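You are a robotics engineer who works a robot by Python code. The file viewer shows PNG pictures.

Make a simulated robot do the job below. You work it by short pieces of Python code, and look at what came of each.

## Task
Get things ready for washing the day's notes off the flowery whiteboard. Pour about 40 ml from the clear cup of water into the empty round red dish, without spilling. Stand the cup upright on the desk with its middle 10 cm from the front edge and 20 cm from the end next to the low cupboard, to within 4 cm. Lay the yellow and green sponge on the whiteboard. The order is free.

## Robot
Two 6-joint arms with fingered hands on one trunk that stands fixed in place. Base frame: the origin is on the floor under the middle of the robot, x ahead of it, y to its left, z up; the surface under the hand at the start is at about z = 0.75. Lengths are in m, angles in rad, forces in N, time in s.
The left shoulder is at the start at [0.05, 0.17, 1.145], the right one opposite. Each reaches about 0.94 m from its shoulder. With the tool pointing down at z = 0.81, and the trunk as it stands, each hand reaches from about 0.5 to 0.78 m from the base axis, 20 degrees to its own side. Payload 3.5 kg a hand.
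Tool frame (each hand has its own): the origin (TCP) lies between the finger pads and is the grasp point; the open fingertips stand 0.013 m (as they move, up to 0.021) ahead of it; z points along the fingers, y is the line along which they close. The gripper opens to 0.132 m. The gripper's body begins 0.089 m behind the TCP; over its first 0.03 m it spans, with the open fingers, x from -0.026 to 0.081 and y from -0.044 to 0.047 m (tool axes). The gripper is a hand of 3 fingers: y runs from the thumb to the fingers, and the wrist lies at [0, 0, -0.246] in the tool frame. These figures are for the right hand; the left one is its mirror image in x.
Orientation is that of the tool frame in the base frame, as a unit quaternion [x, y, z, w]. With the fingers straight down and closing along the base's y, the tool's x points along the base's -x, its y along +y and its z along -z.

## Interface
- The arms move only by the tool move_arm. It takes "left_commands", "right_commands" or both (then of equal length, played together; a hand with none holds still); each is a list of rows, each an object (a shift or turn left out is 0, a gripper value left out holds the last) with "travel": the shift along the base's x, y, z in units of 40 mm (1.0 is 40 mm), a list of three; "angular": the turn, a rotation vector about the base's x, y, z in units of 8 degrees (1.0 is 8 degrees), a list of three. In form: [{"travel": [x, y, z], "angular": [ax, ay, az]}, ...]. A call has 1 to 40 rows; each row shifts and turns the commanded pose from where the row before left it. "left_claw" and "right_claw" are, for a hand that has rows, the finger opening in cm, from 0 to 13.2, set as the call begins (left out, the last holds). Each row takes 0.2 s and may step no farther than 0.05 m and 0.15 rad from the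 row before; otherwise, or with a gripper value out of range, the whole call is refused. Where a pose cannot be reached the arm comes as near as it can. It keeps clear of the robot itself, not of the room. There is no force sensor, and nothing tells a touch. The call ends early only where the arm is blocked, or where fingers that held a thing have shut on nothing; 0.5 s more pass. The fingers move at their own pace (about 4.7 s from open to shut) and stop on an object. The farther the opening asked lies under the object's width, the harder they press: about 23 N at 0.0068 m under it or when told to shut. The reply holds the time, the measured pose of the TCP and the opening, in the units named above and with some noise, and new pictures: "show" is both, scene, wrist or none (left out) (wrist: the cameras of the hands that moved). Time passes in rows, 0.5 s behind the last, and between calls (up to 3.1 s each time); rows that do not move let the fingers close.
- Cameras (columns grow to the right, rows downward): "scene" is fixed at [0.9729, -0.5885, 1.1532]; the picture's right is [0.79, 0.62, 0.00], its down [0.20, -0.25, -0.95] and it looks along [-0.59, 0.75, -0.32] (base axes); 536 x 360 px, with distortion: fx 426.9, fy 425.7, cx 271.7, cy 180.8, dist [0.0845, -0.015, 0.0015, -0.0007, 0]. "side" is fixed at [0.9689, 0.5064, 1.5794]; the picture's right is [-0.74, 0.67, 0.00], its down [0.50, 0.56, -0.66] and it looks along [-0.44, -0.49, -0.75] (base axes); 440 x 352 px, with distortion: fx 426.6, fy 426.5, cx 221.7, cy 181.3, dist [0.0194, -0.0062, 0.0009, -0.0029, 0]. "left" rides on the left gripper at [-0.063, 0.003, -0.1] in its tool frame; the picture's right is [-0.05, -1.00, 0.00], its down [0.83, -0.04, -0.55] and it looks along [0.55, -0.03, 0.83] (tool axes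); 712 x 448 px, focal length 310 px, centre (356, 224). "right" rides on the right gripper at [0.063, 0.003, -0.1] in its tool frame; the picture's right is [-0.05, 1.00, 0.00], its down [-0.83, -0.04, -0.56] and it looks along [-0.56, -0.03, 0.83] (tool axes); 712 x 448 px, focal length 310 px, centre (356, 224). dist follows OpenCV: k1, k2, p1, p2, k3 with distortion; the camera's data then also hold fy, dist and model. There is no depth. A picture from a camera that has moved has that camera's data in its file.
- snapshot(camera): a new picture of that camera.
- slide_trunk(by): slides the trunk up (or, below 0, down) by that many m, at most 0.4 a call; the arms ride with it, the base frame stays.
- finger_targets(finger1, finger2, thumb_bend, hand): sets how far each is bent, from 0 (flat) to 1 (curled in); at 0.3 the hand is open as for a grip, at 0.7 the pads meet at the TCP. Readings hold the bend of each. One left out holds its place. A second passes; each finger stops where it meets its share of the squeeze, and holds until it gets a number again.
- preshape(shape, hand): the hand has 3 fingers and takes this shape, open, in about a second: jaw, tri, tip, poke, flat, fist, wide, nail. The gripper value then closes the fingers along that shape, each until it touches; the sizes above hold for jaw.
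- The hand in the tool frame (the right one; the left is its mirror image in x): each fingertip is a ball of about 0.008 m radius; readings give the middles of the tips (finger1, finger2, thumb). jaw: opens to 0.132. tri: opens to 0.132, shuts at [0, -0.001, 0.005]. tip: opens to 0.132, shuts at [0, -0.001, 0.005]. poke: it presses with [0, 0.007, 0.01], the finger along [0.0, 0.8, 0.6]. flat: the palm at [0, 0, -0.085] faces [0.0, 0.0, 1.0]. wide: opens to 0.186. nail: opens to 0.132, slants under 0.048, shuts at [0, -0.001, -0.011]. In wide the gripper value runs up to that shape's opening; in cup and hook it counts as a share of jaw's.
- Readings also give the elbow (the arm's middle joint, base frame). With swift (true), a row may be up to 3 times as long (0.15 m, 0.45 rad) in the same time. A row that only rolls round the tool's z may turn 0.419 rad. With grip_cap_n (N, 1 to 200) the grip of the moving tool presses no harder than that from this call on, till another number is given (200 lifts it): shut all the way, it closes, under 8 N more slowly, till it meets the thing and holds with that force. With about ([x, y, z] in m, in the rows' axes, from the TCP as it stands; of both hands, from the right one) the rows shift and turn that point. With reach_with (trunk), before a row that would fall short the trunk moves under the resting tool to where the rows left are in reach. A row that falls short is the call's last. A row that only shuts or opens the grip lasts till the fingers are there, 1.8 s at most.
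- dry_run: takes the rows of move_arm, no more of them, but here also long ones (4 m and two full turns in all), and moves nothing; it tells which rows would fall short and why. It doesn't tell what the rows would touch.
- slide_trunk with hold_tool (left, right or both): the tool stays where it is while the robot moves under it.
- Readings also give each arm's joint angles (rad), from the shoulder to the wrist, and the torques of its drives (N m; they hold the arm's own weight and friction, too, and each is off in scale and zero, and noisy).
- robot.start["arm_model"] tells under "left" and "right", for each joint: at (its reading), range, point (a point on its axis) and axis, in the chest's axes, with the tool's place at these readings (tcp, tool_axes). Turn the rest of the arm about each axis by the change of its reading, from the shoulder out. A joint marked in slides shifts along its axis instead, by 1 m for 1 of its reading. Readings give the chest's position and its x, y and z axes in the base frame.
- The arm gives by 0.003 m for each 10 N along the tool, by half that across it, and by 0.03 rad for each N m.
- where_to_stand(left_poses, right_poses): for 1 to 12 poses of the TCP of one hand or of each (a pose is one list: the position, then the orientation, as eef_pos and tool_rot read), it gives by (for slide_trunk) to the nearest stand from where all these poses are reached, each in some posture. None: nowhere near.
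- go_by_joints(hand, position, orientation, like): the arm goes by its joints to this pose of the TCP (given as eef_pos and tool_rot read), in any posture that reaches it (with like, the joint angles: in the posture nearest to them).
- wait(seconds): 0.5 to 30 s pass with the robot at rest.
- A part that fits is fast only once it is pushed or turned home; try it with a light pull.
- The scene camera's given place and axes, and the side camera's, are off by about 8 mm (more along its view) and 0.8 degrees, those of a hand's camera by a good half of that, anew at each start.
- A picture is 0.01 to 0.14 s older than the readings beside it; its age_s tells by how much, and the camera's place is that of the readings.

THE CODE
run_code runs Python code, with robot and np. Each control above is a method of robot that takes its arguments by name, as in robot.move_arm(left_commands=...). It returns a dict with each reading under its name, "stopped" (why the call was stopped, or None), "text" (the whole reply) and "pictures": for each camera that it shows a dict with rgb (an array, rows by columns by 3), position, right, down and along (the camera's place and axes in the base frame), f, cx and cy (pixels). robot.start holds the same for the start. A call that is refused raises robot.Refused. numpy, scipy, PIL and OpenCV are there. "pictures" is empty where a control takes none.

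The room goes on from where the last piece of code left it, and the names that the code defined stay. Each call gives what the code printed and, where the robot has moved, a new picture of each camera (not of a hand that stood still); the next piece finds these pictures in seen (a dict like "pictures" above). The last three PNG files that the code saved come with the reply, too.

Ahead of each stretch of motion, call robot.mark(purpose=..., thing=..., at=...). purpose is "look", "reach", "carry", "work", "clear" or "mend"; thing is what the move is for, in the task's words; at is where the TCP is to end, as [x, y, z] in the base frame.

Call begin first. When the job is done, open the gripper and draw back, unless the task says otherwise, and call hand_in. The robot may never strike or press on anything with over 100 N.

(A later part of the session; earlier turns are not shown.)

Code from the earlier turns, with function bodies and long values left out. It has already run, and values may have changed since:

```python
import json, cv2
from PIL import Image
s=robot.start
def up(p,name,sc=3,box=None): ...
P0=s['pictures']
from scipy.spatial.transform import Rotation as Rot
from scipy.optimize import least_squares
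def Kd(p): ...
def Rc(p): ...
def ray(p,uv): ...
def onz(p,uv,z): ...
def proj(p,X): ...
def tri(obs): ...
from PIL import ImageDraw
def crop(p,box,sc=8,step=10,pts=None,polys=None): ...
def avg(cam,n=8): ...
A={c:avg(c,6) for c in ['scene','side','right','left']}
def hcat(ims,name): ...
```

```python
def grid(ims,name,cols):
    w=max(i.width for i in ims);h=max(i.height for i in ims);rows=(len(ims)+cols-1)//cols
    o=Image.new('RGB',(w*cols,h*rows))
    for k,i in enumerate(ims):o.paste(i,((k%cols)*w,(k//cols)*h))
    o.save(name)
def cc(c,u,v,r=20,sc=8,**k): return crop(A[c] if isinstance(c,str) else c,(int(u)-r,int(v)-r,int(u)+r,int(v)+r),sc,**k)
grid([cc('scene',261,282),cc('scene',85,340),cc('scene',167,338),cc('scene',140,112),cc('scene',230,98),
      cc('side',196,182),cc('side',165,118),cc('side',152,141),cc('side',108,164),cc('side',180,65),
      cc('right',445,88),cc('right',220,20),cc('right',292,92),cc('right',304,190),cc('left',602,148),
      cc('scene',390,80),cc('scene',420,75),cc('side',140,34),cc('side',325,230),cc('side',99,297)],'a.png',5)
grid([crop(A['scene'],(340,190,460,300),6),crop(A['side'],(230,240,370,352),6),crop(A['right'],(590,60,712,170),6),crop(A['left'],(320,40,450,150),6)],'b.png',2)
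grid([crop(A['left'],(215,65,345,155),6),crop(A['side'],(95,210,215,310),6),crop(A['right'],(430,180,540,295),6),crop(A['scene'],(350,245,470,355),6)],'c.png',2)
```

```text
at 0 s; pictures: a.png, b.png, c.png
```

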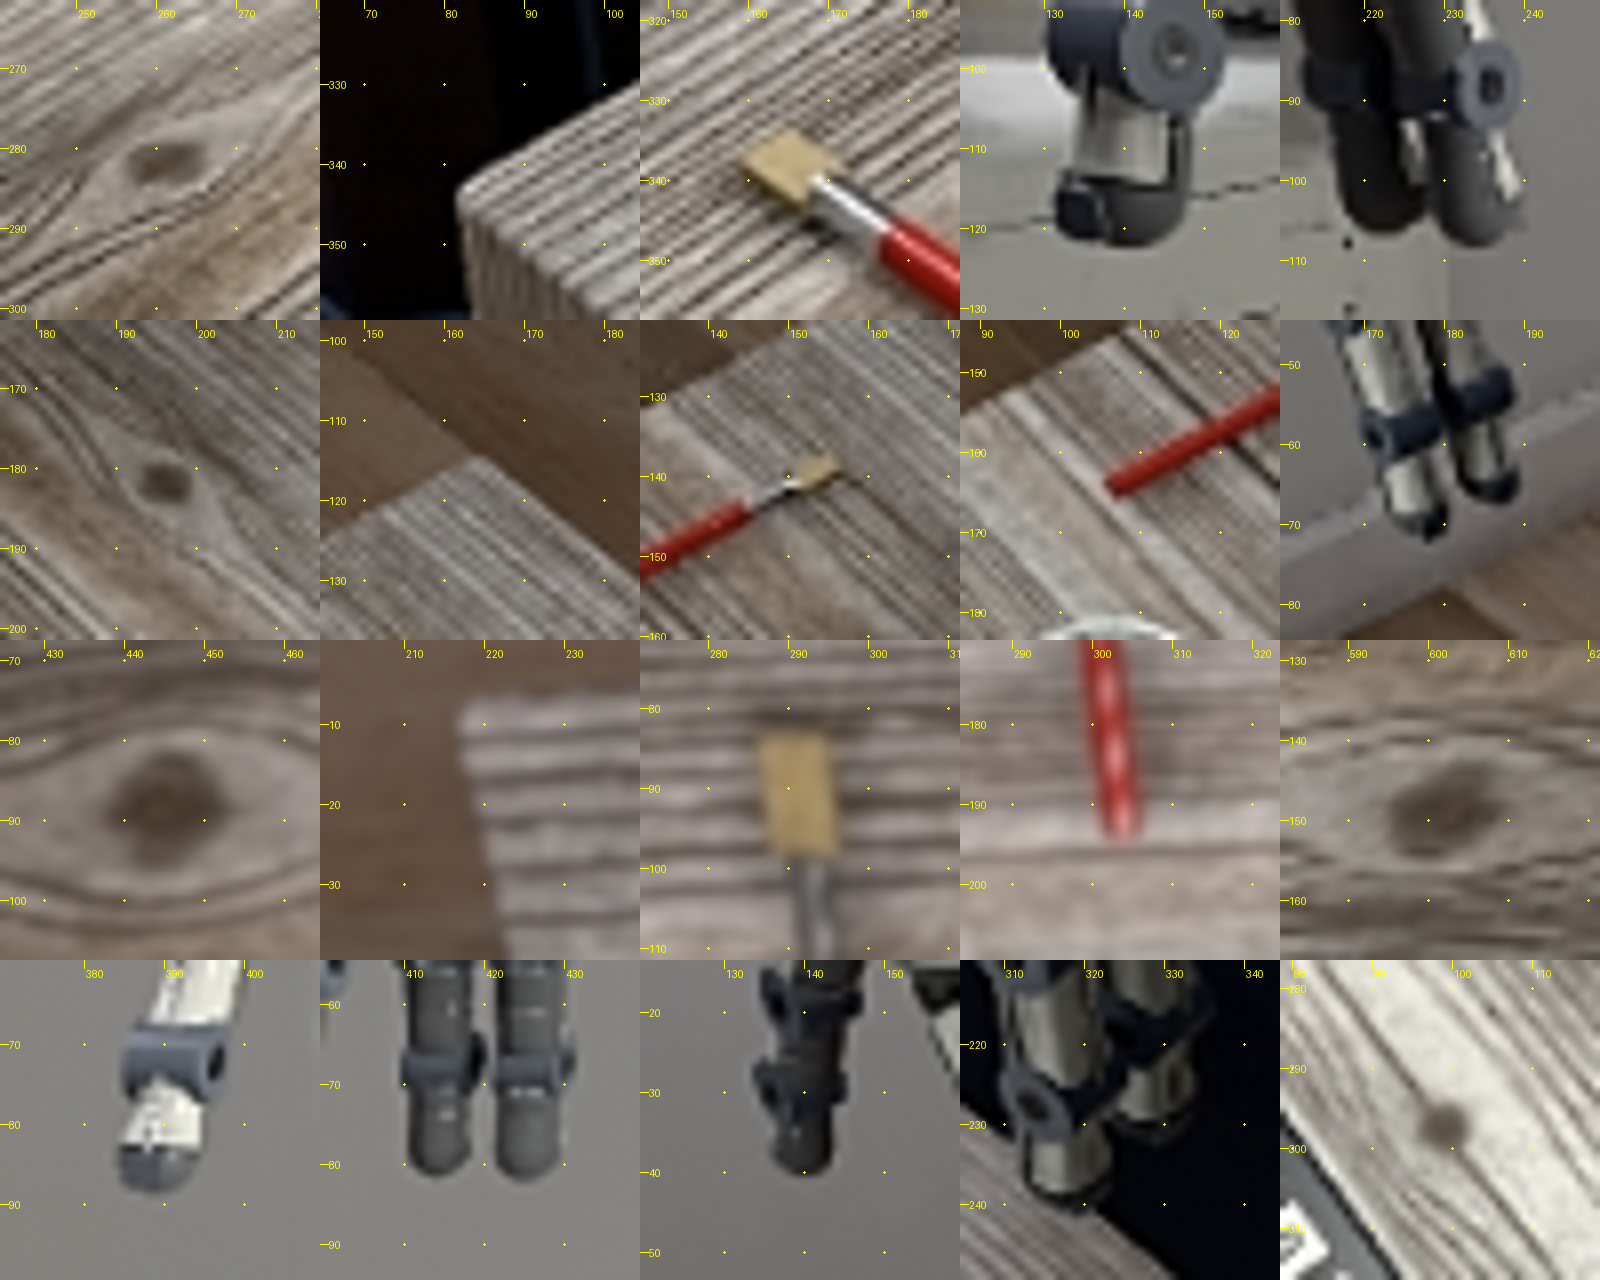

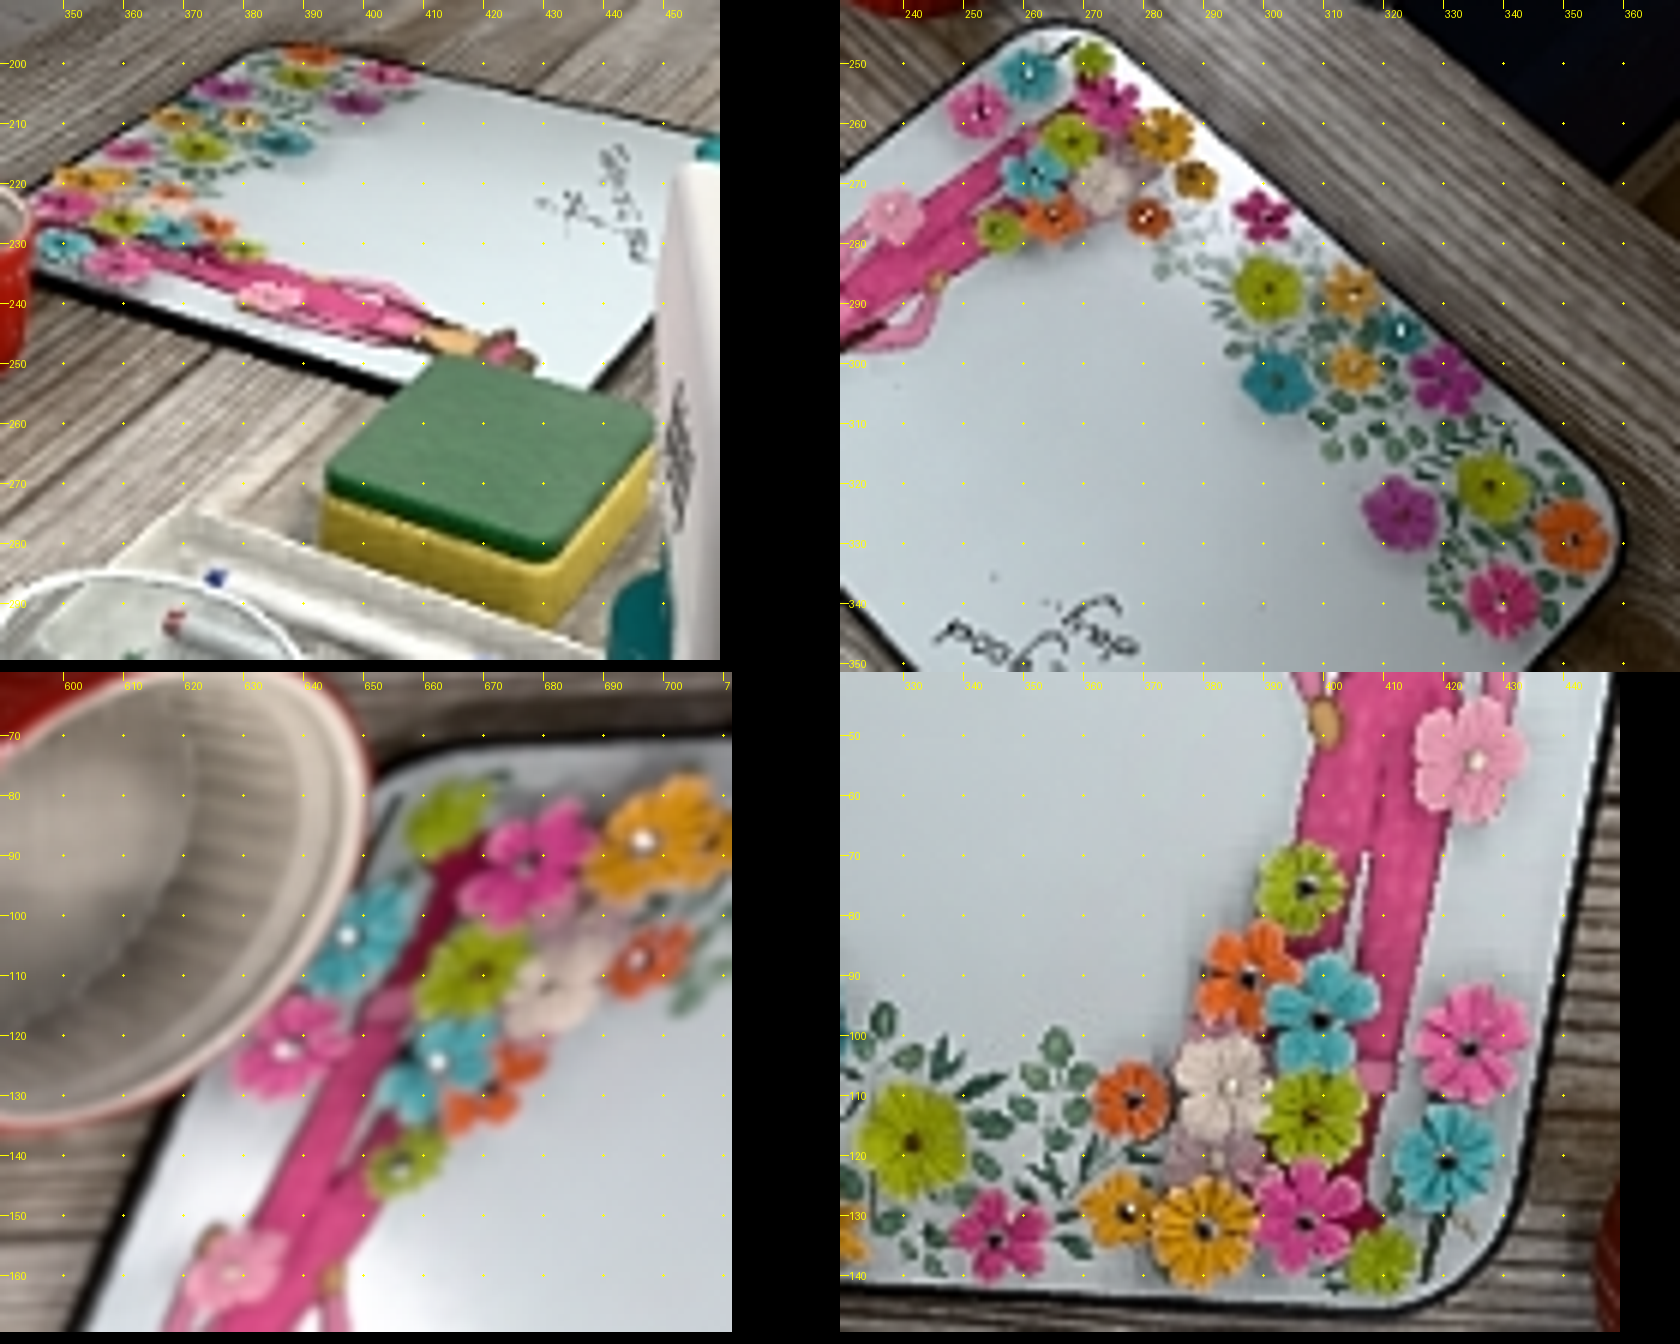

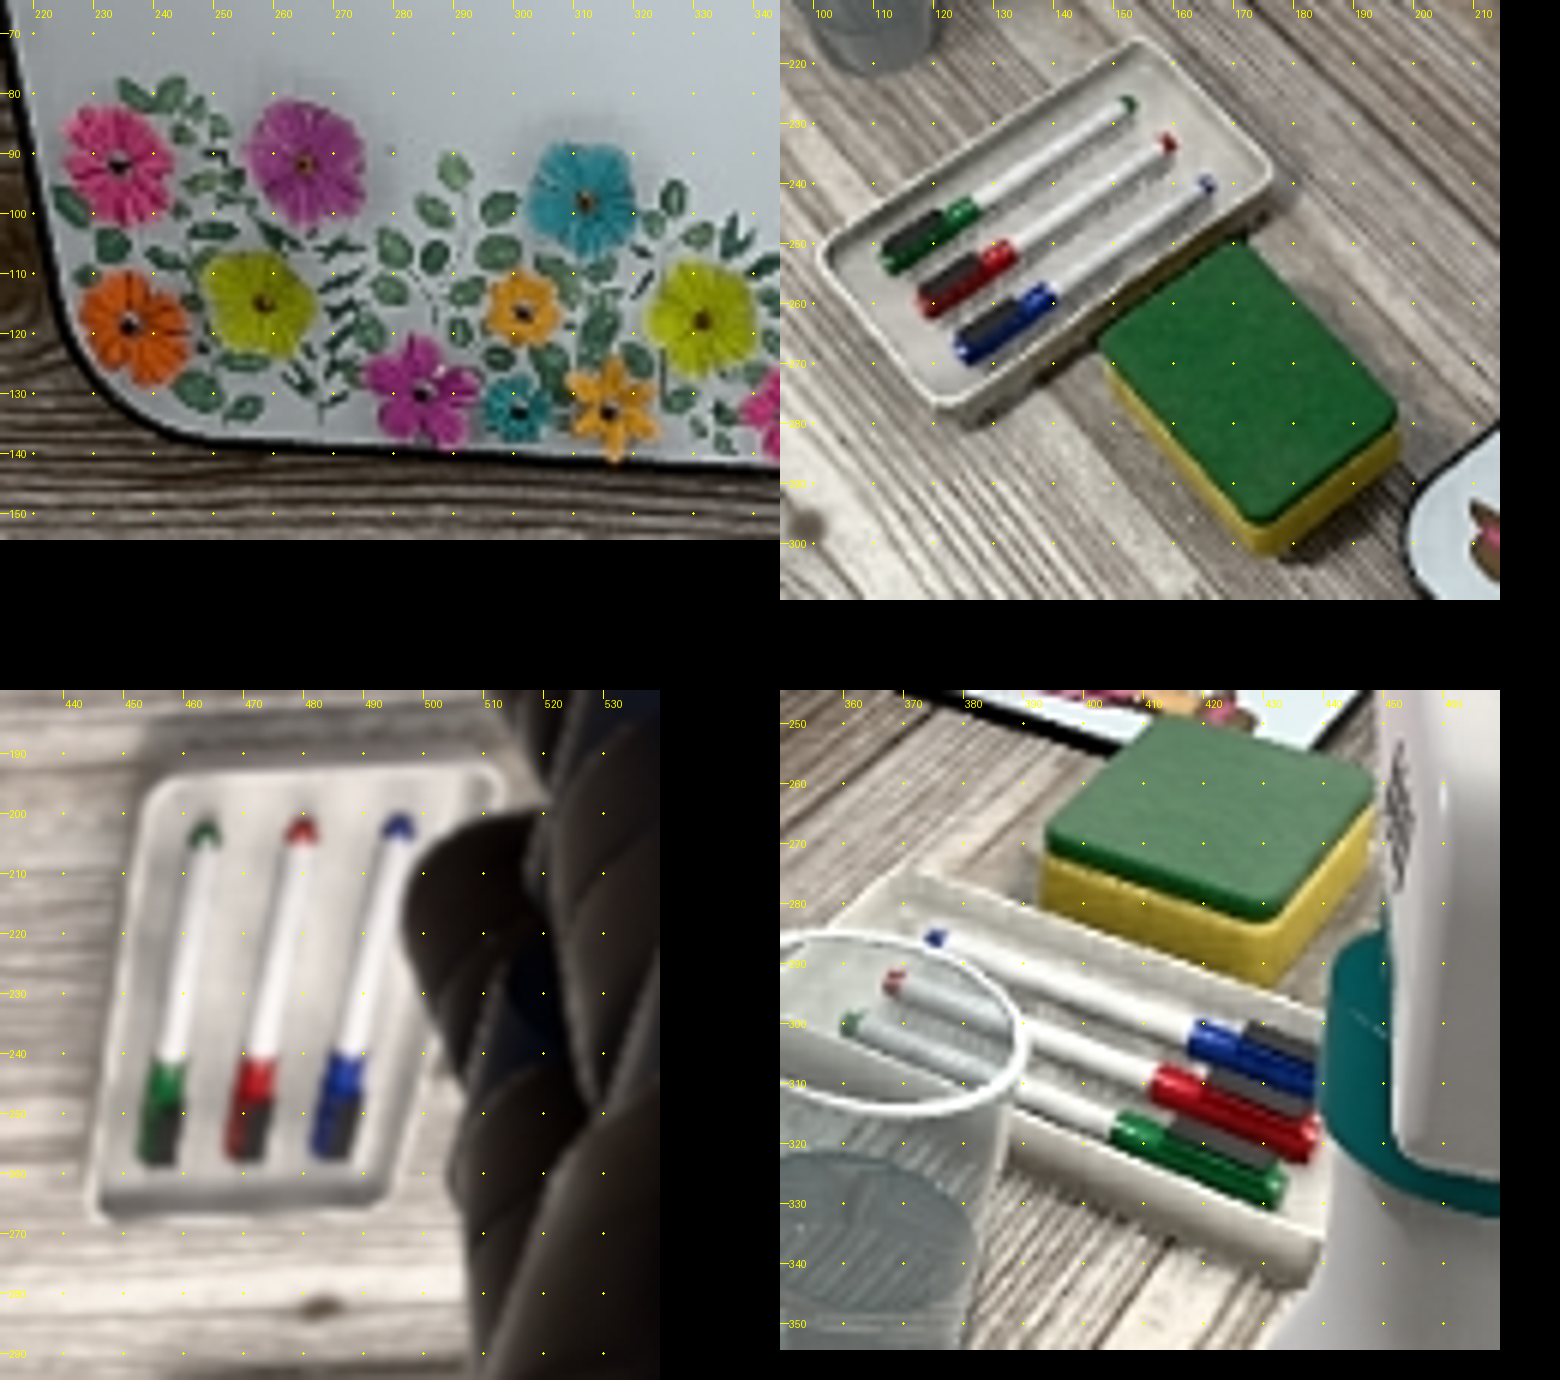

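```python
LM={
'knot':dict(scene=(261,281.7),side=(196.2,182),right=(445.2,88.5),left=(602,148.7)),
'corner':dict(scene=(81.3,343.5),side=(164.5,114.3),right=(216.7,7.2)),
'brush':dict(scene=(165.3,337.7),side=(153.6,139.4),right=(291.2,90.7)),
'bred':dict(scene=(178.5,347.7),side=(144.8,144.5)),
'bend':dict(side=(106.2,164.3),right=(303.8,194)),
'knot2':dict(side=(98.8,297.2),right=(483,282.2),scene=(501.3,333.5)),
'teal':dict(scene=(349.8,230),side=(261,251.5),right=(647.5,103.3),left=(420.6,121.2)),
'pink':dict(scene=(359.4,233.2),side=(252.8,257.8),right=(637,122.3),left=(424.4,102)),
'lpink':dict(scene=(384.3,238.7),side=(238.3,275),right=(628,159.5),left=(425.5,54.3)),
'org':dict(scene=(368,221.4),side=(280.8,275.8),right=(696.2,107.2),left=(368.3,111)),
'org2':dict(scene=(391,198.5),side=(351.8,329.2),left=(236,119)),
'pur':dict(scene=(398.5,206.5),side=(323,325.2),left=(265,91.5)),
'lime':dict(scene=(372.7,214),side=(301,287.6),left=(331.6,117.8)),
'mg':dict(scene=(361.3,300),side=(152.5,226.8),right=(463.6,203.2)),
'mr':dict(scene=(368.4,293),side=(159,233.4),right=(479.8,202.8)),
'mb':dict(scene=(375.4,285.9),side=(165.6,240.2),right=(495.8,202.2)),
}
def tips(r,h):
    return np.array(r[h+'_eef_pos'])+Rot.from_quat(r[h+'_tool_rot']).apply(r[h+'_fingertips'])
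tR,tL=tips(s,'right'),tips(s,'left')
KN=[('scene',tR[2],(141.8,116.5)),('scene',tR[0],(222.5,101.5)),('scene',tR[1],(234,103)),('scene',tL[2],(389,84)),('scene',tL[1],(414,77.7)),('scene',tL[0],(425.3,78.2)),
('side',tR[2],(139.8,36.8)),('side',tR[1],(176,67.5)),('side',tR[0],(185,63.7)),('side',tL[0],(317.8,235.5)),('side',tL[1],(328,227.5))]
for c,X,uv in KN: print(c,proj(A[c],X).round(1),uv)
cams=['scene','side','right','left']
def adj(p,d):
    q=dict(p);R=Rc(p); R2=R@Rot.from_rotvec(d[3:]).as_matrix()
    q['position']=np.array(p['position'])+R@d[:3];q['right'],q['down'],q['along']=R2.T;return q
names=list(LM)
X0=np.array([tri([(A[c],uv) for c,uv in LM[n].items()])[0] for n in names])
def res(x):
    D=x[:24].reshape(4,6);X=x[24:-1].reshape(-1,3);zt=x[-1];r=[]
    C={c:adj(A[c],D[i]) for i,c in enumerate(cams)}
    for i,c in enumerate(cams):
        k=1 if i<2 else .55
        r+=list(D[i,:3]/(np.array([.005,.005,.009])*k))+list(D[i,3:]/(.009*k))
    for n,Xi in zip(names,X):
        for c,uv in LM[n].items(): r+=list((proj(C[c],Xi)[0]-uv)/.5)
        if n in('knot','knot2','corner'): r.append((Xi[2]-zt)/.0007)
    for c,Xi,uv in KN: r+=list((proj(C[c],Xi)[0]-uv)/1.2)
    return np.array(r)
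o=least_squares(res,np.r_[np.zeros(24),X0.ravel(),.75])
D=dict(zip(cams,o.x[:24].reshape(4,6)));print(o.cost,len(o.fun),o.x[-1]);
np.set_printoptions(precision=4,suppress=True,linewidth=150)
for c in cams:print(c,D[c])
LX=dict(zip(names,o.x[24:-1].reshape(-1,3)))
for n in names:print(n,LX[n])
C={c:adj(A[c],D[c]) for c in cams}
print(o.fun[24:].round(1))
cov=np.linalg.inv(o.jac.T@o.jac);print(np.sqrt(np.diag(cov))[24:27],np.sqrt(cov[-1,-1]))
```

```text
scene [[138.  112.7]] (141.8, 116.5)
scene [[218.2  99.5]] (222.5, 101.5)
scene [[230.2 100.8]] (234, 103)
scene [[383.  84.]] (389, 84)
scene [[407.8  77.8]] (414, 77.7)
scene [[418.9  78.1]] (425.3, 78.2)
side [[136.7  36.6]] (139.8, 36.8)
side [[173.5  67.4]] (176, 67.5)
side [[182.2  62.9]] (185, 63.7)
side [[312.2 232.7]] (317.8, 235.5)
side [[322.7 223.8]] (328, 227.5)
21.862509343110023 151 0.7491482961390494
scene [-0.0039 -0.0048  0.0091 -0.001  -0.0064  0.0055]
side [-0.0007 -0.0046  0.0063 -0.0021 -0.0088  0.0023]
right [ 0.0018  0.0035 -0.0078 -0.0014  0.0062  0.0003]
left [-0.002   0.0048  0.0123 -0.009  -0.0044  0.0047]
knot [ 0.5404 -0.0834  0.7492]
corner [ 0.4403 -0.3527  0.749 ]
brush [ 0.5314 -0.2814  0.7553]
bred [ 0.5603 -0.2822  0.7536]
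bend [ 0.6806 -0.2868  0.7554]
knot2 [0.8917 0.0265 0.7493]
teal [0.5697 0.1786 0.7598]
pink [0.5937 0.1772 0.7589]
lpink [0.6462 0.1859 0.7604]
org [0.5787 0.2475 0.7574]
org2 [0.56   0.4193 0.7567]
pur [0.5962 0.3771 0.7576]
lime [0.5679 0.2945 0.7575]
mg [ 0.7084 -0.0384  0.7587]
mr [ 0.7085 -0.0134  0.7589]
mb [0.7086 0.0115 0.7594]
[ 0.4  0.3  0.1  0.1 -0.3  0.6 -0.2  0.9  0.   0.1 -0.2  0.3  0.2 -0.3  0.2 -0.2  0.   0.1 -0.3 -0.3  0.1 -0.1  0.1  0.1  0.1 -0.2 -0.1 -0.   0.
 -0.   0.4  0.5 -0.7  0.1 -0.  -0.2  0.2 -0.9 -0.2 -0.1  0.6  0.   0.3 -0.   0.1 -0.4  0.6 -0.2  0.3  0.8 -0.4  0.6 -0.6  0.5 -0.8 -0.7 -0.6 -0.5
 -0.7 -0.5 -0.2 -0.5  0.5  0.  -0.4  0.1  0.4 -0.3  0.   1.1  0.3  0.2 -0.1  0.3  0.4  0.1 -0.2  0.3  0.2  0.3 -0.1 -0.1  0.  -0.2 -0.1 -0.2  0.
 -0.2  0.2  0.1 -0.   0.2  0.2  0.  -0.1 -0.3  0.1  0.  -0.2 -0.2  0.2 -0.5 -0.1  0.4 -0.1 -0.1 -0.5 -0.  -0.   0.6 -0.2 -0.   0.1 -0.3 -0.1 -0.3
 -0.4  0.2  0.3  0.8  0.5  0.7 -0.2 -0.1 -0.   0.2 -0.9]
[0.0014 0.0013 0.0015] 0.0015121612084149623
at 0 s; pictures: none, as the robot has not moved
```

```python
ZT=0.7495
th=np.linspace(0,2*np.pi,181)
def circ(c,r,R=np.eye(3)): return np.array(c)+(np.stack([r*np.cos(th),r*np.sin(th),0*th],1))@R.T
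def d2poly(pl,q):
    a=pl[:-1];b=pl[1:];t=np.clip(((q-a)*(b-a)).sum(1)/((b-a)**2).sum(1),0,1);v=q-(a+t[:,None]*(b-a));d=np.linalg.norm(v,axis=1);i=d.argmin()
    e=(b-a)[i];return d[i]*np.sign(e[0]*v[i,1]-e[1]*v[i,0])
def fitc(obs,x0):
    def f(x): return np.array([d2poly(pl,np.array(q,float)) for p,qs in obs for pl in [proj(p,circ(x[:3],x[3]))] for q in qs])
    o=least_squares(f,x0,x_scale=.001);return o.x,np.abs(o.fun).mean()
def px(box0,sc,off,pts): return [((x-off)/sc-.5+box0[0],y/sc-.5+box0[1]) for x,y in pts]
rim=[(C['scene'],px((325,270),8,0,[(112,215),(140,160),(200,130),(270,123),(360,135),(450,172),(510,230),(523,275),(500,320),(440,352),(360,361),(270,348),(180,310),(130,265)])),
(C['side'],px((75,170),8,640,[(763,200),(785,140),(840,103),(900,94),(965,113),(996,165),(975,222),(920,260),(860,272),(795,255)])),
(C['right'],px((370,205),8,1160,[(1273,465),(1305,388),(1380,337),(1465,320),(1560,342),(1615,395),(1623,450),(1590,525),(1520,575),(1430,593),(1340,570),(1290,525)]))]
cupx,e=fitc(rim,[.73,-.15,.85,.033]);print('cup rim',cupx,e)
wat=[(C['scene'],px((325,270),8,0,[(136,495),(155,450),(205,423),(270,414),(350,425),(420,465),(458,520),(455,570),(400,615),(320,627),(230,605),(160,555)])),
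(C['right'],px((370,205),8,1160,[(1350,370),(1410,383),(1470,373),(1510,345)])),
(C['side'],px((75,170),8,640,[(850,255),(890,234),(930,229)]))]
watx,e=fitc(wat,[cupx[0],cupx[1],.8,.028]);print('water',watx,e)
dr=[(C['scene'],px((290,205),8,0,[(95,160),(130,120),(190,101),(250,98),(340,108),(410,138),(437,172),(410,208),(350,227),(270,232),(190,221),(125,197)])),
(C['side'],px((210,190),8,560,[(676,215),(700,140),(760,100),(820,92),(890,105),(945,150),(967,215),(945,280),(890,323),(820,336),(750,320),(700,280)])),
(C['left'],px((435,90),6,1080,[(1198,385),(1225,280),(1300,192),(1380,150),(1450,139),(1540,162),(1598,220),(1615,295),(1590,395),(1520,475),(1440,520),(1360,531),(1270,510),(1215,455)]))]
dishx,e=fitc(dr,[.55,.1,.8,.04]);print('dish',dishx,e)
spt=[((168,248.3),(391.3,268.3)),((146.5,266.3),(431,281.5)),((174,297.8),(452,258.5)),((199,278.3),(413,247.5))]
SP=[]
for a,b in spt:
    X,e=tri([(C['side'],a),(C['scene'],b)]);SP.append(X);print('sponge',X,e)
for n,uv in [('tr1',(154,214.5)),('tr2',(178,238)),('tr3',(122,278.5)),('tr4',(99.5,251.5))]: print(n,onz(C['side'],uv,ZT+.02))
print('front edge',[onz(C['left'],uv,ZT) for uv in [(10,186),(350,201),(700,215)]],[onz(C['scene'],uv,ZT) for uv in [(81.3,343.5),(455,135)]])
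print('end',[onz(C['right'],uv,ZT) for uv in [(216.7,7.2),(256,174),(285,298)]],[onz(C['side'],uv,ZT) for uv in [(164.5,114.3),(36,184)]])
print('board',[onz(C['side'],uv,.756) for uv in [(267,238),(367,329),(195,298)]],[onz(C['right'],uv,.756) for uv in [(583,218),(710,212)]])
print('spray',tri([(C['right'],(306,410)),(C['scene'],(462,318))]), onz(C['right'],(321,286),ZT), onz(C['side'],(33,222),ZT))
def cupm(p,rb=.024): return [proj(p,circ(cupx[:3],cupx[3])),proj(p,circ(watx[:3],watx[3])),proj(p,circ([cupx[0],cupx[1],ZT],rb))]
hcat([crop(C['scene'],(325,270,405,360),polys=cupm(C['scene'])),crop(C['side'],(75,170,140,235),polys=cupm(C['side'])),crop(C['right'],(370,205,440,290),polys=cupm(C['right']))],'a.png')
```

```text
cup rim [ 0.7583 -0.1381  0.8347  0.0322] 0.30204567722505093
water [ 0.7581 -0.1378  0.7814  0.0261] 0.25796999470699006
dish [0.5516 0.0971 0.7961 0.0421] 0.2338400163611574
sponge [0.7219 0.0448 0.7813] [0.0017, 0.0017]
sponge [0.7839 0.0494 0.7793] [0.0005, 0.0005]
sponge [0.7857 0.1457 0.7804] [0.0017, 0.0017]
sponge [0.719  0.1452 0.7794] [0.0001, 0.0001]
tr1 [ 0.6887 -0.0577  0.7695]
tr2 [0.6872 0.0321 0.7695]
tr3 [0.8358 0.0331 0.7695]
tr4 [ 0.8363 -0.0556  0.7695]
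front edge [array([0.4411, 0.7822, 0.7495]), array([0.4399, 0.2661, 0.7495]), array([ 0.4413, -0.2924,  0.7495])] [array([ 0.4411, -0.3531,  0.7495]), array([0.4489, 1.3166, 0.7495])]
end [array([ 0.4402, -0.3523,  0.7495]), array([ 0.6461, -0.355 ,  0.7495]), array([ 0.9136, -0.3589,  0.7495])] [array([ 0.4407, -0.3528,  0.7495]), array([ 0.8478, -0.3525,  0.7495])]
board [array([0.5316, 0.1606, 0.756 ]), array([0.5375, 0.4386, 0.756 ]), array([0.7466, 0.1638, 0.756 ])] [array([0.7481, 0.1612, 0.756 ]), array([0.7473, 0.3624, 0.756 ])]
spray (array([ 0.9058, -0.2896,  0.9632]), [0.003, 0.003]) [ 0.8846 -0.2838  0.7495] [ 0.9069 -0.2458  0.7495]
at 0 s; pictures: a.png
```

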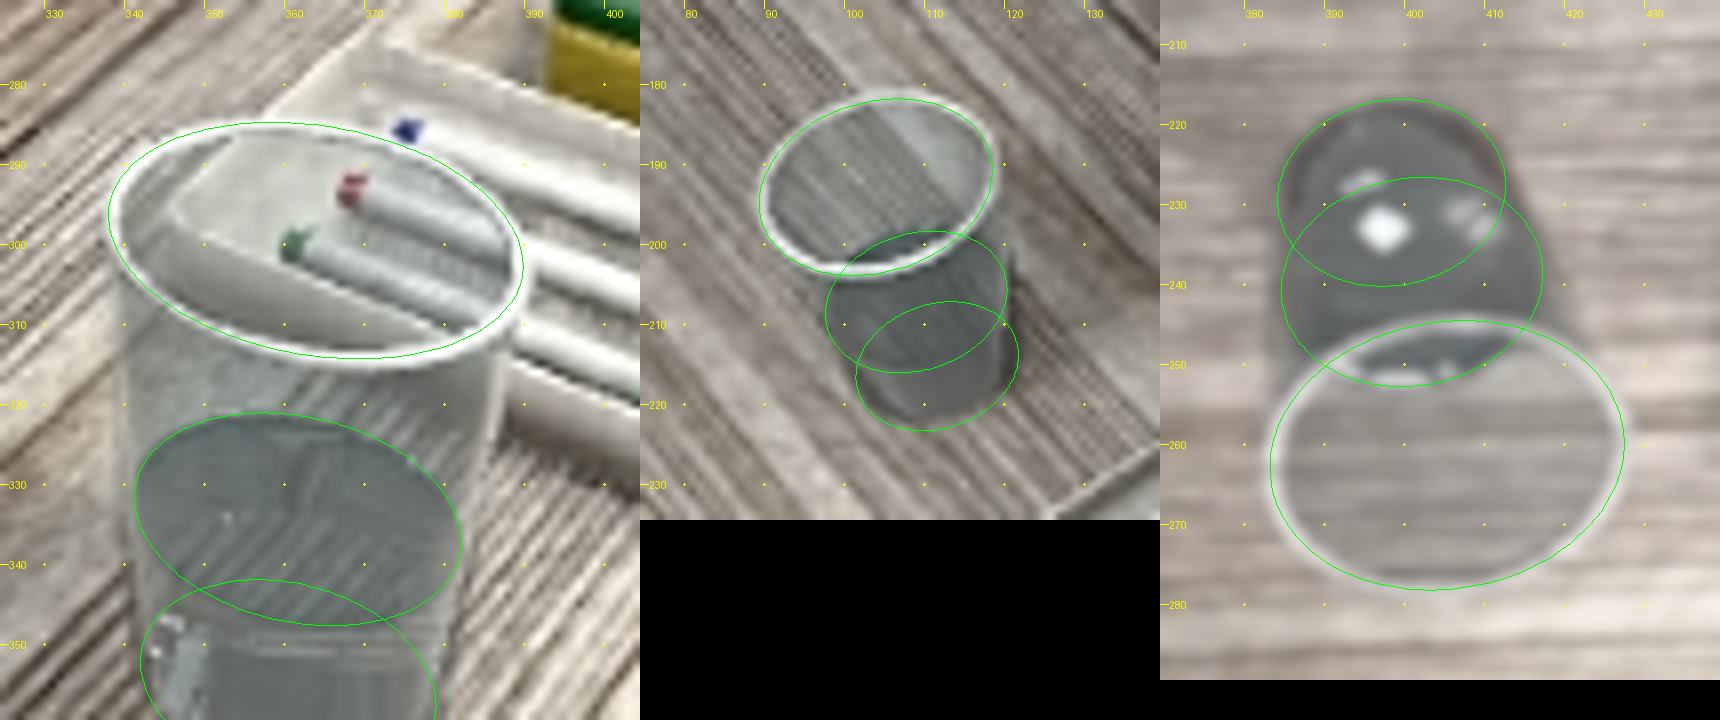

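```python
from scipy.spatial.transform import Slerp
from scipy.interpolate import CubicSpline, PchipInterpolator
print('cupboard corner',tri([(C['right'],(200,266)),(C['side'],(33,133))]))
AM=s['arm_model'];CH=np.array(s['chest position']);CA=np.array(s['chest axes'])
def fk(h,q):
    m=AM[h];R=np.eye(3);t=np.zeros(3)
    for i in range(7):
        a=np.array(m['axis'][i]);d=q[i]-m['at'][i]
        if not a.any():continue
        a=a/np.linalg.norm(a)
        if m['slides'][i]: t=t+R@(a*d)
        else:
            Ri=Rot.from_rotvec(a*d).as_matrix();p=np.array(m['point'][i]);t=t+R@(p-Ri@p);R=R@Ri
    return CH+CA.T@(R@np.array(m['tcp'])+t),Rot.from_matrix(CA.T@R@np.array(m['tool_axes']).T)
def ik(h,P,R,q0):
    def f(q):
        p,r=fk(h,q);return np.r_[(p-P)*4,(r*R.inv()).as_rotvec(),1e-4*(q-q0)]
    return least_squares(f,q0).x
def side(psi,p):
    psi,p=np.radians([psi,p]);z=np.array([np.cos(p)*np.cos(psi),np.cos(p)*np.sin(psi),-np.sin(p)]);y=np.array([np.sin(psi),-np.cos(psi),0])
    return Rot.from_matrix(np.stack([np.cross(y,z),y,z],1))
def rows(start,poses):
    P,R=start;out=[]
    for p,r in poses:
        dp=np.array(p)-P;dw=(r*R.inv()).as_rotvec()
        assert np.linalg.norm(dp)<.0495 and np.linalg.norm(dw)<.149,(dp,dw)
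        out.append(dict(travel=[float(v) for v in dp/.04],angular=[float(v) for v in np.degrees(dw)/8]));P,R=np.array(p),r
    return out
def pose(r,h): return np.array(r[h+'_eef_pos']),Rot.from_quat(r[h+'_tool_rot'])
def ease(n,a=.25):
    t=(np.arange(n)+.5)/n;v=np.minimum(1,np.minimum(t,1-t)/a);return np.cumsum(v)/v.sum()
def line(a,b,n,e=.25):
    S=Slerp([0,1],Rot.concatenate([a[1],b[1]]));return [(a[0]+(b[0]-a[0])*t,S(min(t,1))) for t in ease(n,e)]
def chk(h,poses,q,every=3):
    q=np.array(q,float)
    for i,(p,r) in enumerate(poses):
        q=ik(h,p,r,q)
        if i%every==0 or i==len(poses)-1: print(i,p.round(3),'w',(p+r.apply([0,0,-.246])).round(3),q.round(2))
    return q
def meas(n=10):
    rs=[robot.snapshot(camera='side') for i in range(n)];return rs
r=robot.snapshot(camera='side');print(r.keys(), r['text'][:300])
cmd={h:pose(s,h) for h in('left','right')}
cup0=np.array([cupx[0],cupx[1],ZT]);HG=.045
Rg=side(35,20);G=cup0+[0,0,HG]-Rg.apply([0,0,.010])
PRE=G-Rg.apply([0,0,.075])
# path: interpolate the wrist centre so the arm moves smoothly
def wline(a,b,n,e=.2):
    o=np.array([0,0,-.246]);L=line((a[0]+a[1].apply(o),a[1]),(b[0]+b[1].apply(o),b[1]),n,e);return [(p-r.apply(o),r) for p,r in L]
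path1=wline(cmd['right'],(PRE,Rg),24)
print(np.degrees((Rg*cmd['right'][1].inv()).as_rotvec()))
q=chk('right',path1,s['right_joint angles'])
print(robot.dry_run(right_commands=rows(cmd['right'],path1))['text'])
q=chk('right',[(G,Rg)],q)
dish=dishx[:3].copy()
for psi,dd in [(60,90),(65,100),(70,100)]:
    print(psi,dd);d=np.array([np.cos(np.radians(dd)),np.sin(np.radians(dd)),0]);ax=np.cross([0,0,1],d);L=[]
    for t,back,hz in [(0,.08,.085),(30,.04,.055),(55,.018,.025),(76,.016,.014)]:
        T=Rot.from_rotvec(ax*np.radians(t));R=T*side(psi,20);lip=dish-d*back+[0,0,hz]
        L.append((lip+T.apply(-d*.032+[0,0,HG-.085])-R.apply([0,0,.01]),R))
    chk('right',L,q,1)
for psi in(45,55,60):
    R=side(psi,20);Pp=np.array([.54,-.153,ZT+HG])-R.apply([0,0,.01]);chk('right',[(Pp,R),(Pp-R.apply([0,0,.09]),R)],q,1)
```

```text
cupboard corner (array([ 0.7793, -0.4652,  0.8032]), [0.0034, 0.0034])
dict_keys(['stopped', 'text', 'taken', 'pictures']) taken
[  85.3059   27.031  -122.1172]
0 [ 0.521 -0.2    1.068] w [ 0.522 -0.203  1.314] [ 0.07  1.92  0.    0.08  0.01 -1.92 -1.63]
3 [ 0.513 -0.179  1.037] w [ 0.52  -0.212  1.281] [ 0.09  1.85  0.    0.07  0.14 -1.89 -1.44]
6 [ 0.513 -0.14   0.99 ] w [ 0.517 -0.23   1.219] [ 0.13  1.73  0.    0.06  0.38 -1.78 -1.11]
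9 [ 0.532 -0.109  0.952] w [ 0.515 -0.248  1.155] [ 0.17  1.59  0.    0.05  0.6  -1.61 -0.85]
12 [ 0.568 -0.096  0.922] w [ 0.512 -0.265  1.091] [ 0.21  1.46  0.    0.06  0.82 -1.41 -0.64]
15 [ 0.612 -0.105  0.893] w [ 0.509 -0.283  1.027] [ 0.24  1.33  0.    0.07  1.04 -1.21 -0.49]
18 [ 0.658 -0.138  0.86 ] w [ 0.506 -0.301  0.963] [ 0.28  1.21  0.    0.09  1.28 -1.01 -0.38]
21 [ 0.688 -0.176  0.83 ] w [ 0.504 -0.314  0.917] [ 0.31  1.13  0.    0.11  1.46 -0.88 -0.32]
23 [ 0.693 -0.184  0.824] w [ 0.504 -0.317  0.908] [ 0.31  1.11  0.    0.11  1.5  -0.85 -0.31]
every row is in reach
right fingertips at the last pose, as now bent (base frame): [[0.741, -0.239, 0.834], [0.735, -0.244, 0.811], [0.652, -0.12, 0.823]]
0 [ 0.751 -0.144  0.798] w [ 0.561 -0.276  0.882] [ 0.21  1.11  0.    0.16  1.55 -0.76 -0.31]
60 90
0 [ 0.547 -0.023  0.845] w [ 0.431 -0.223  0.929] [ 0.14  1.06  0.    0.02  1.43 -1.08 -0.4 ]
1 [0.547 0.004 0.84 ] w [ 0.431 -0.127  1.012] [-0.11  1.24  0.   -0.01  0.77 -0.76  0.03]
2 [0.547 0.026 0.833] w [ 0.431 -0.02   1.045] [-0.37  1.33  0.    0.    0.   -0.8   0.62]
3 [0.547 0.036 0.84 ] w [0.431 0.069 1.055] [-0.56  1.38  0.    0.04 -0.43 -1.06  0.87]
65 100
0 [ 0.567 -0.022  0.845] w [ 0.469 -0.231  0.929] [ 0.15  1.1   0.    0.06  1.37 -1.17 -0.38]
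1 [0.562 0.005 0.839] w [ 0.453 -0.138  1.007] [-0.08  1.24  0.    0.01  0.84 -0.82 -0.13]
2 [0.559 0.027 0.833] w [ 0.435 -0.036  1.036] [-0.33  1.31  0.    0.    0.11 -0.72  0.39]
3 [0.557 0.036 0.84 ] w [0.42  0.048 1.044] [-0.53  1.34  0.    0.02 -0.43 -0.89  0.74]
70 100
0 [ 0.568 -0.022  0.845] w [ 0.489 -0.239  0.929] [ 0.16  1.12  0.    0.07  1.33 -1.26 -0.38]
1 [0.563 0.005 0.84 ] w [ 0.472 -0.145  1.012] [-0.06  1.27  0.    0.02  0.82 -0.93 -0.15]
2 [0.559 0.026 0.833] w [ 0.453 -0.039  1.045] [-0.31  1.34  0.    0.02  0.16 -0.83  0.31]
3 [0.558 0.036 0.84 ] w [0.438 0.049 1.055] [-0.51  1.37  0.    0.03 -0.35 -0.97  0.63]
0 [ 0.533 -0.16   0.798] w [ 0.37  -0.323  0.882] [ 0.45  0.94  0.    0.02  1.47 -1.1  -0.55]
1 [ 0.474 -0.219  0.829] w [ 0.31  -0.383  0.913] [ 0.69  0.97  0.   -0.01  1.33 -1.3  -0.55]
0 [ 0.535 -0.161  0.798] w [ 0.402 -0.35   0.882] [ 0.47  0.99  0.    0.06  1.34 -1.27 -0.53]
1 [ 0.486 -0.23   0.829] w [ 0.354 -0.419  0.913] [ 0.69  1.04  0.    0.04  1.23 -1.46 -0.53]
0 [ 0.535 -0.161  0.798] w [ 0.42  -0.361  0.882] [ 0.48  1.01  0.    0.07  1.29 -1.35 -0.52]
1 [ 0.493 -0.234  0.829] w [ 0.377 -0.435  0.913] [ 0.68  1.07  0.    0.06  1.19 -1.54 -0.52]
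at 0 s; pictures: scene, side
```

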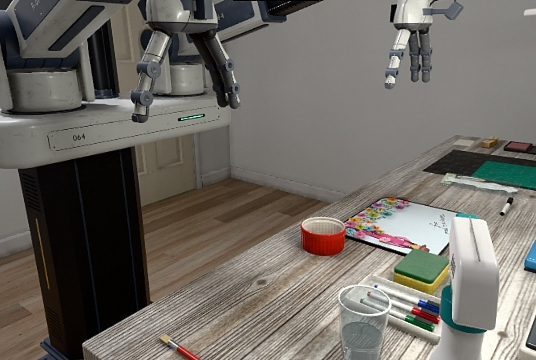

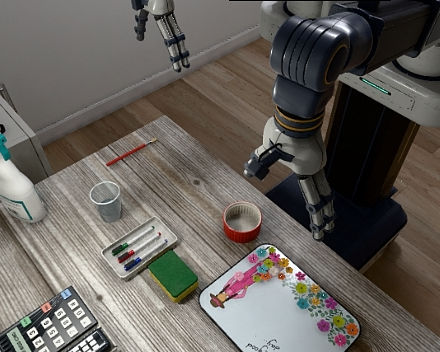

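```python
print(min(np.linalg.norm((p+r.apply([x,y,.01]))[:2]-cup0[:2]) for p,r in path1 for x,y in[(.012,.065),(-.012,.065),(0,-.065)]))
LOG=[]
def go(h,poses,claw=None,**k):
    kw={h+'_commands':rows(cmd[h],poses)}
    if claw is not None: kw[h+'_claw']=claw
    r=robot.move_arm(**kw,**k);cmd[h]=(np.array(poses[-1][0]),poses[-1][1]);LOG.append(r)
    p,R=pose(r,h)
    print('t',r['clock'],'stopped',r['stopped'],'pos',p,'err',p-cmd[h][0],'rot err deg',np.degrees((R*cmd[h][1].inv()).as_rotvec()).round(2),'w',r[h+'_width'],'tips',r[h+'_fingertips'],'q',r[h+'_joint angles'],'chest',r['chest position'])
    if r['stopped']:print(r['text'])
    return r
robot.mark(purpose='reach',thing='clear cup of water',at=[float(v) for v in G])
r=go('right',path1,claw=10.0);rPRE=r
print(r['text'])
B1=avg('right',8);up(B1,'a.png',2.2)
```

```text
0.049822210202844025
t 5.8 stopped None pos [ 0.6918 -0.1828  0.8238] err [-0.0011  0.0011  0.0002] rot err deg [-0.27  0.33  0.13] w 0.0982 tips [[0.0124, 0.0572, 0.0043], [-0.0124, 0.0566, 0.0054], [0.0003, -0.0593, 0.0035]] q [0.314, 1.114, 0.0, 0.11, 1.487, -0.85, -0.307] chest [0.0004, 0.0009, 1.1436]
clock: 5.8
left_eef_pos: [0.6288, 0.2614, 1.0744]
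left_tool_rot: [0.0, 1.0, 0.001, 0.0]
left_width: 0.132
left_shape: jaw
left_bend: [0.3, 0.3, 0.3]
left_fingertips: [[-0.0118, 0.0744, 0.0043], [0.0119, 0.0744, 0.0047], [-0.0001, -0.0751, 0.0042]]
left_joint angles: [0.155, 1.866, 0.0, 0.19, -0.002, -1.866, 1.414]
left_joint torques: [0.16, 13.53, -0.63, 6.8, 0.02, -0.26, -0.05]
left_elbow: [0.5333, 0.2461, 1.2902]
right_eef_pos: [0.6918, -0.1828, 0.8238]
right_tool_rot: [0.783, 0.248, 0.544, -0.172]
right_width: 0.0982
right_shape: jaw
right_bend: [0.4, 0.4, 0.4]
right_fingertips: [[0.0124, 0.0572, 0.0043], [-0.0124, 0.0566, 0.0054], [0.0003, -0.0593, 0.0035]]
right_joint angles: [0.314, 1.114, 0.0, 0.11, 1.487, -0.85, -0.307]
right_joint torques: [-0.18, 9.12, 0.15, -14.5, 0.49, -0.48, -0.04]
right_elbow: [0.4179, -0.2897, 0.9545]
right joints allow a turn about the tool's z of: [3.316, -2.618]
trunk travel left (down, up): [-0.63, 0.08]
chest position: [0.0004, 0.0009, 1.1436]
chest axes: [[1.0, 0.0, -0.001], [0.0, 1.0, 0.0], [0.001, 0.0, 1.0]]
at 6 s; pictures: scene, right, side, a.png
```

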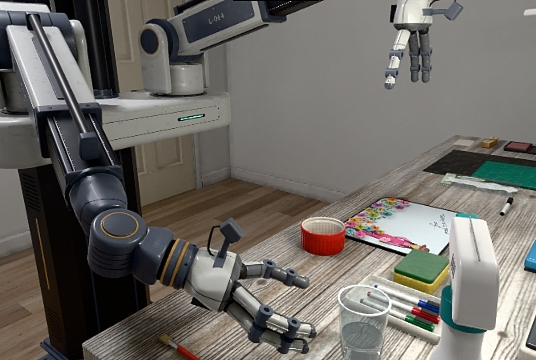

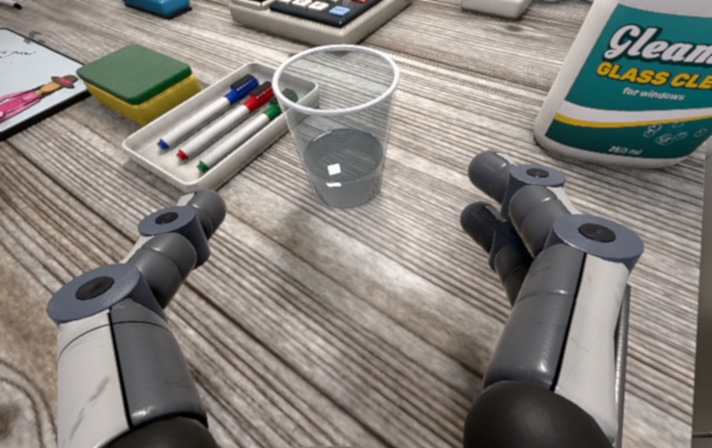

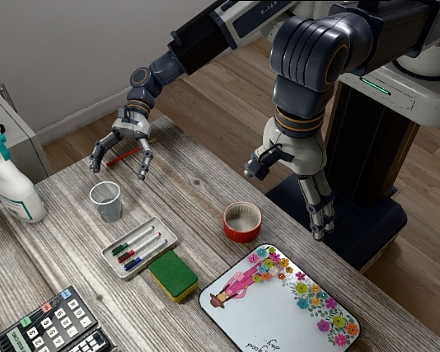

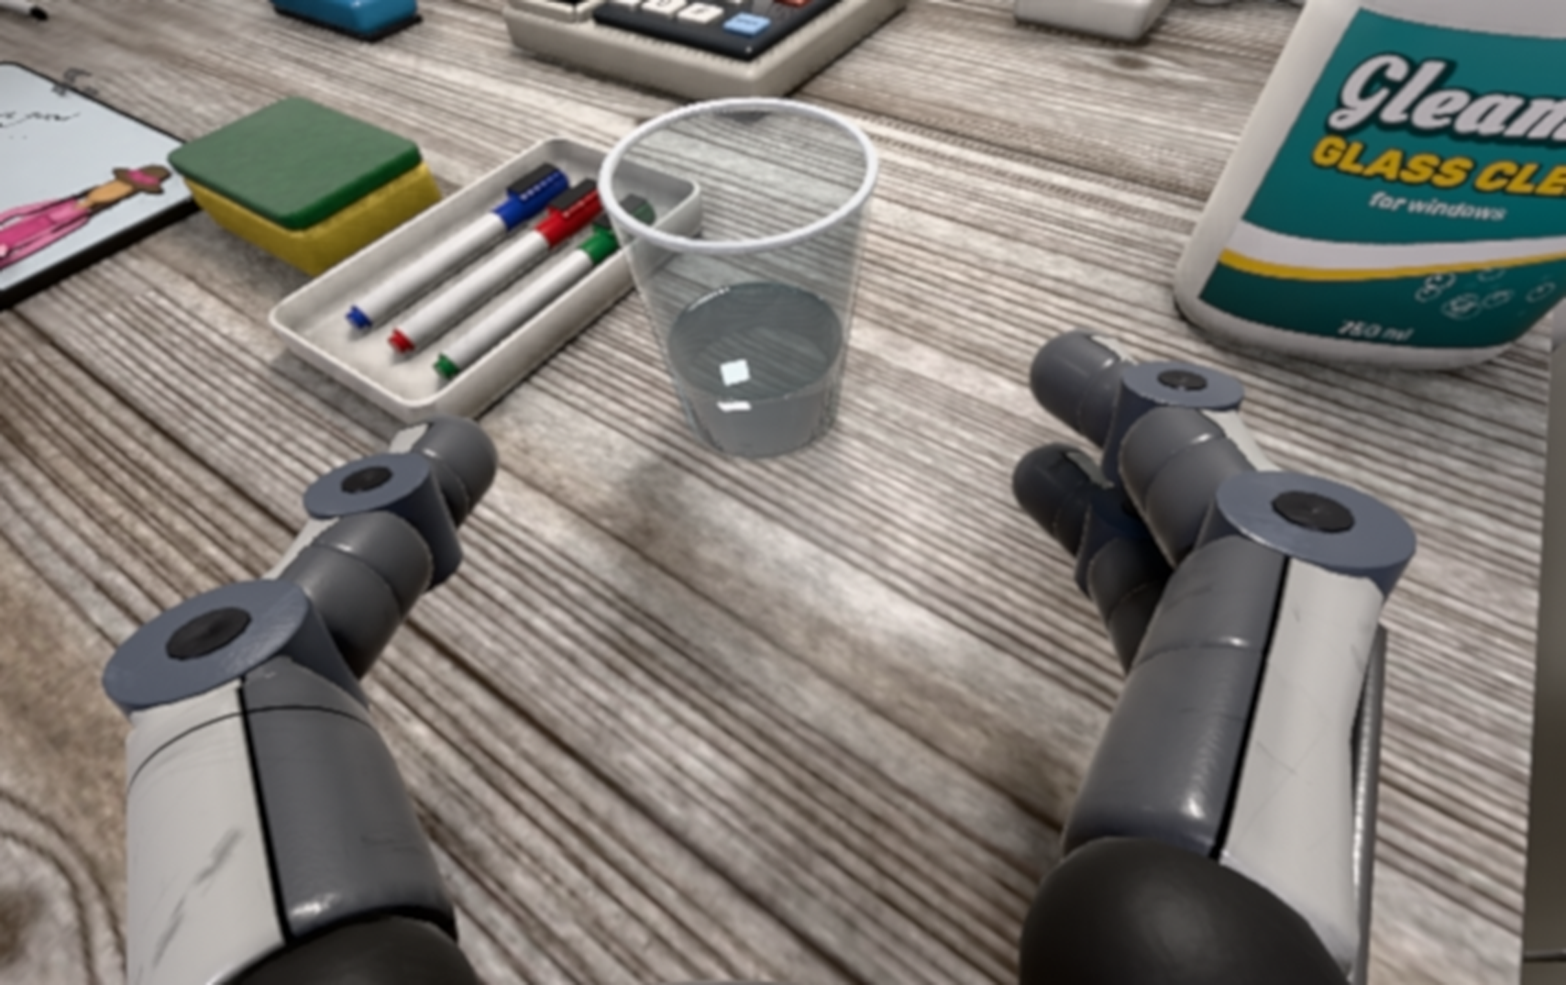

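```python
p=adj(B1,D['right'])
def ballpoly(p,X,r=.008):
    v=X-p['position'];v/=np.linalg.norm(v);a=np.cross(v,[.3,.5,.1]);a/=np.linalg.norm(a);return proj(p,circ(X,r,np.stack([a,np.cross(v,a),v],1)))
t1=tips(rPRE,'right')
crop(p,(260,35,410,215),7,polys=None).save('a.png')
crop(p,(100,30,560,270),3,20,polys=cupm(p)+[ballpoly(p,X) for X in t1],pts=proj(p,[LX[k] for k in('mg','mr','mb')])).save('b.png')
S1=avg('scene',4);S2=avg('side',4)
grid([cc(p,185,155,30),cc(p,210,207,30),cc(p,487,172,30),cc(p,478,220,30),crop(adj(S1,D['scene']),(270,270,330,360),6,polys=[ballpoly(C['scene'],X) for X in t1]),crop(adj(S2,D['side']),(85,140,165,190),6,polys=[ballpoly(C['side'],X) for X in t1])],'c.png',3)
```

```text
at 6 s; pictures: a.png, b.png, c.png
```

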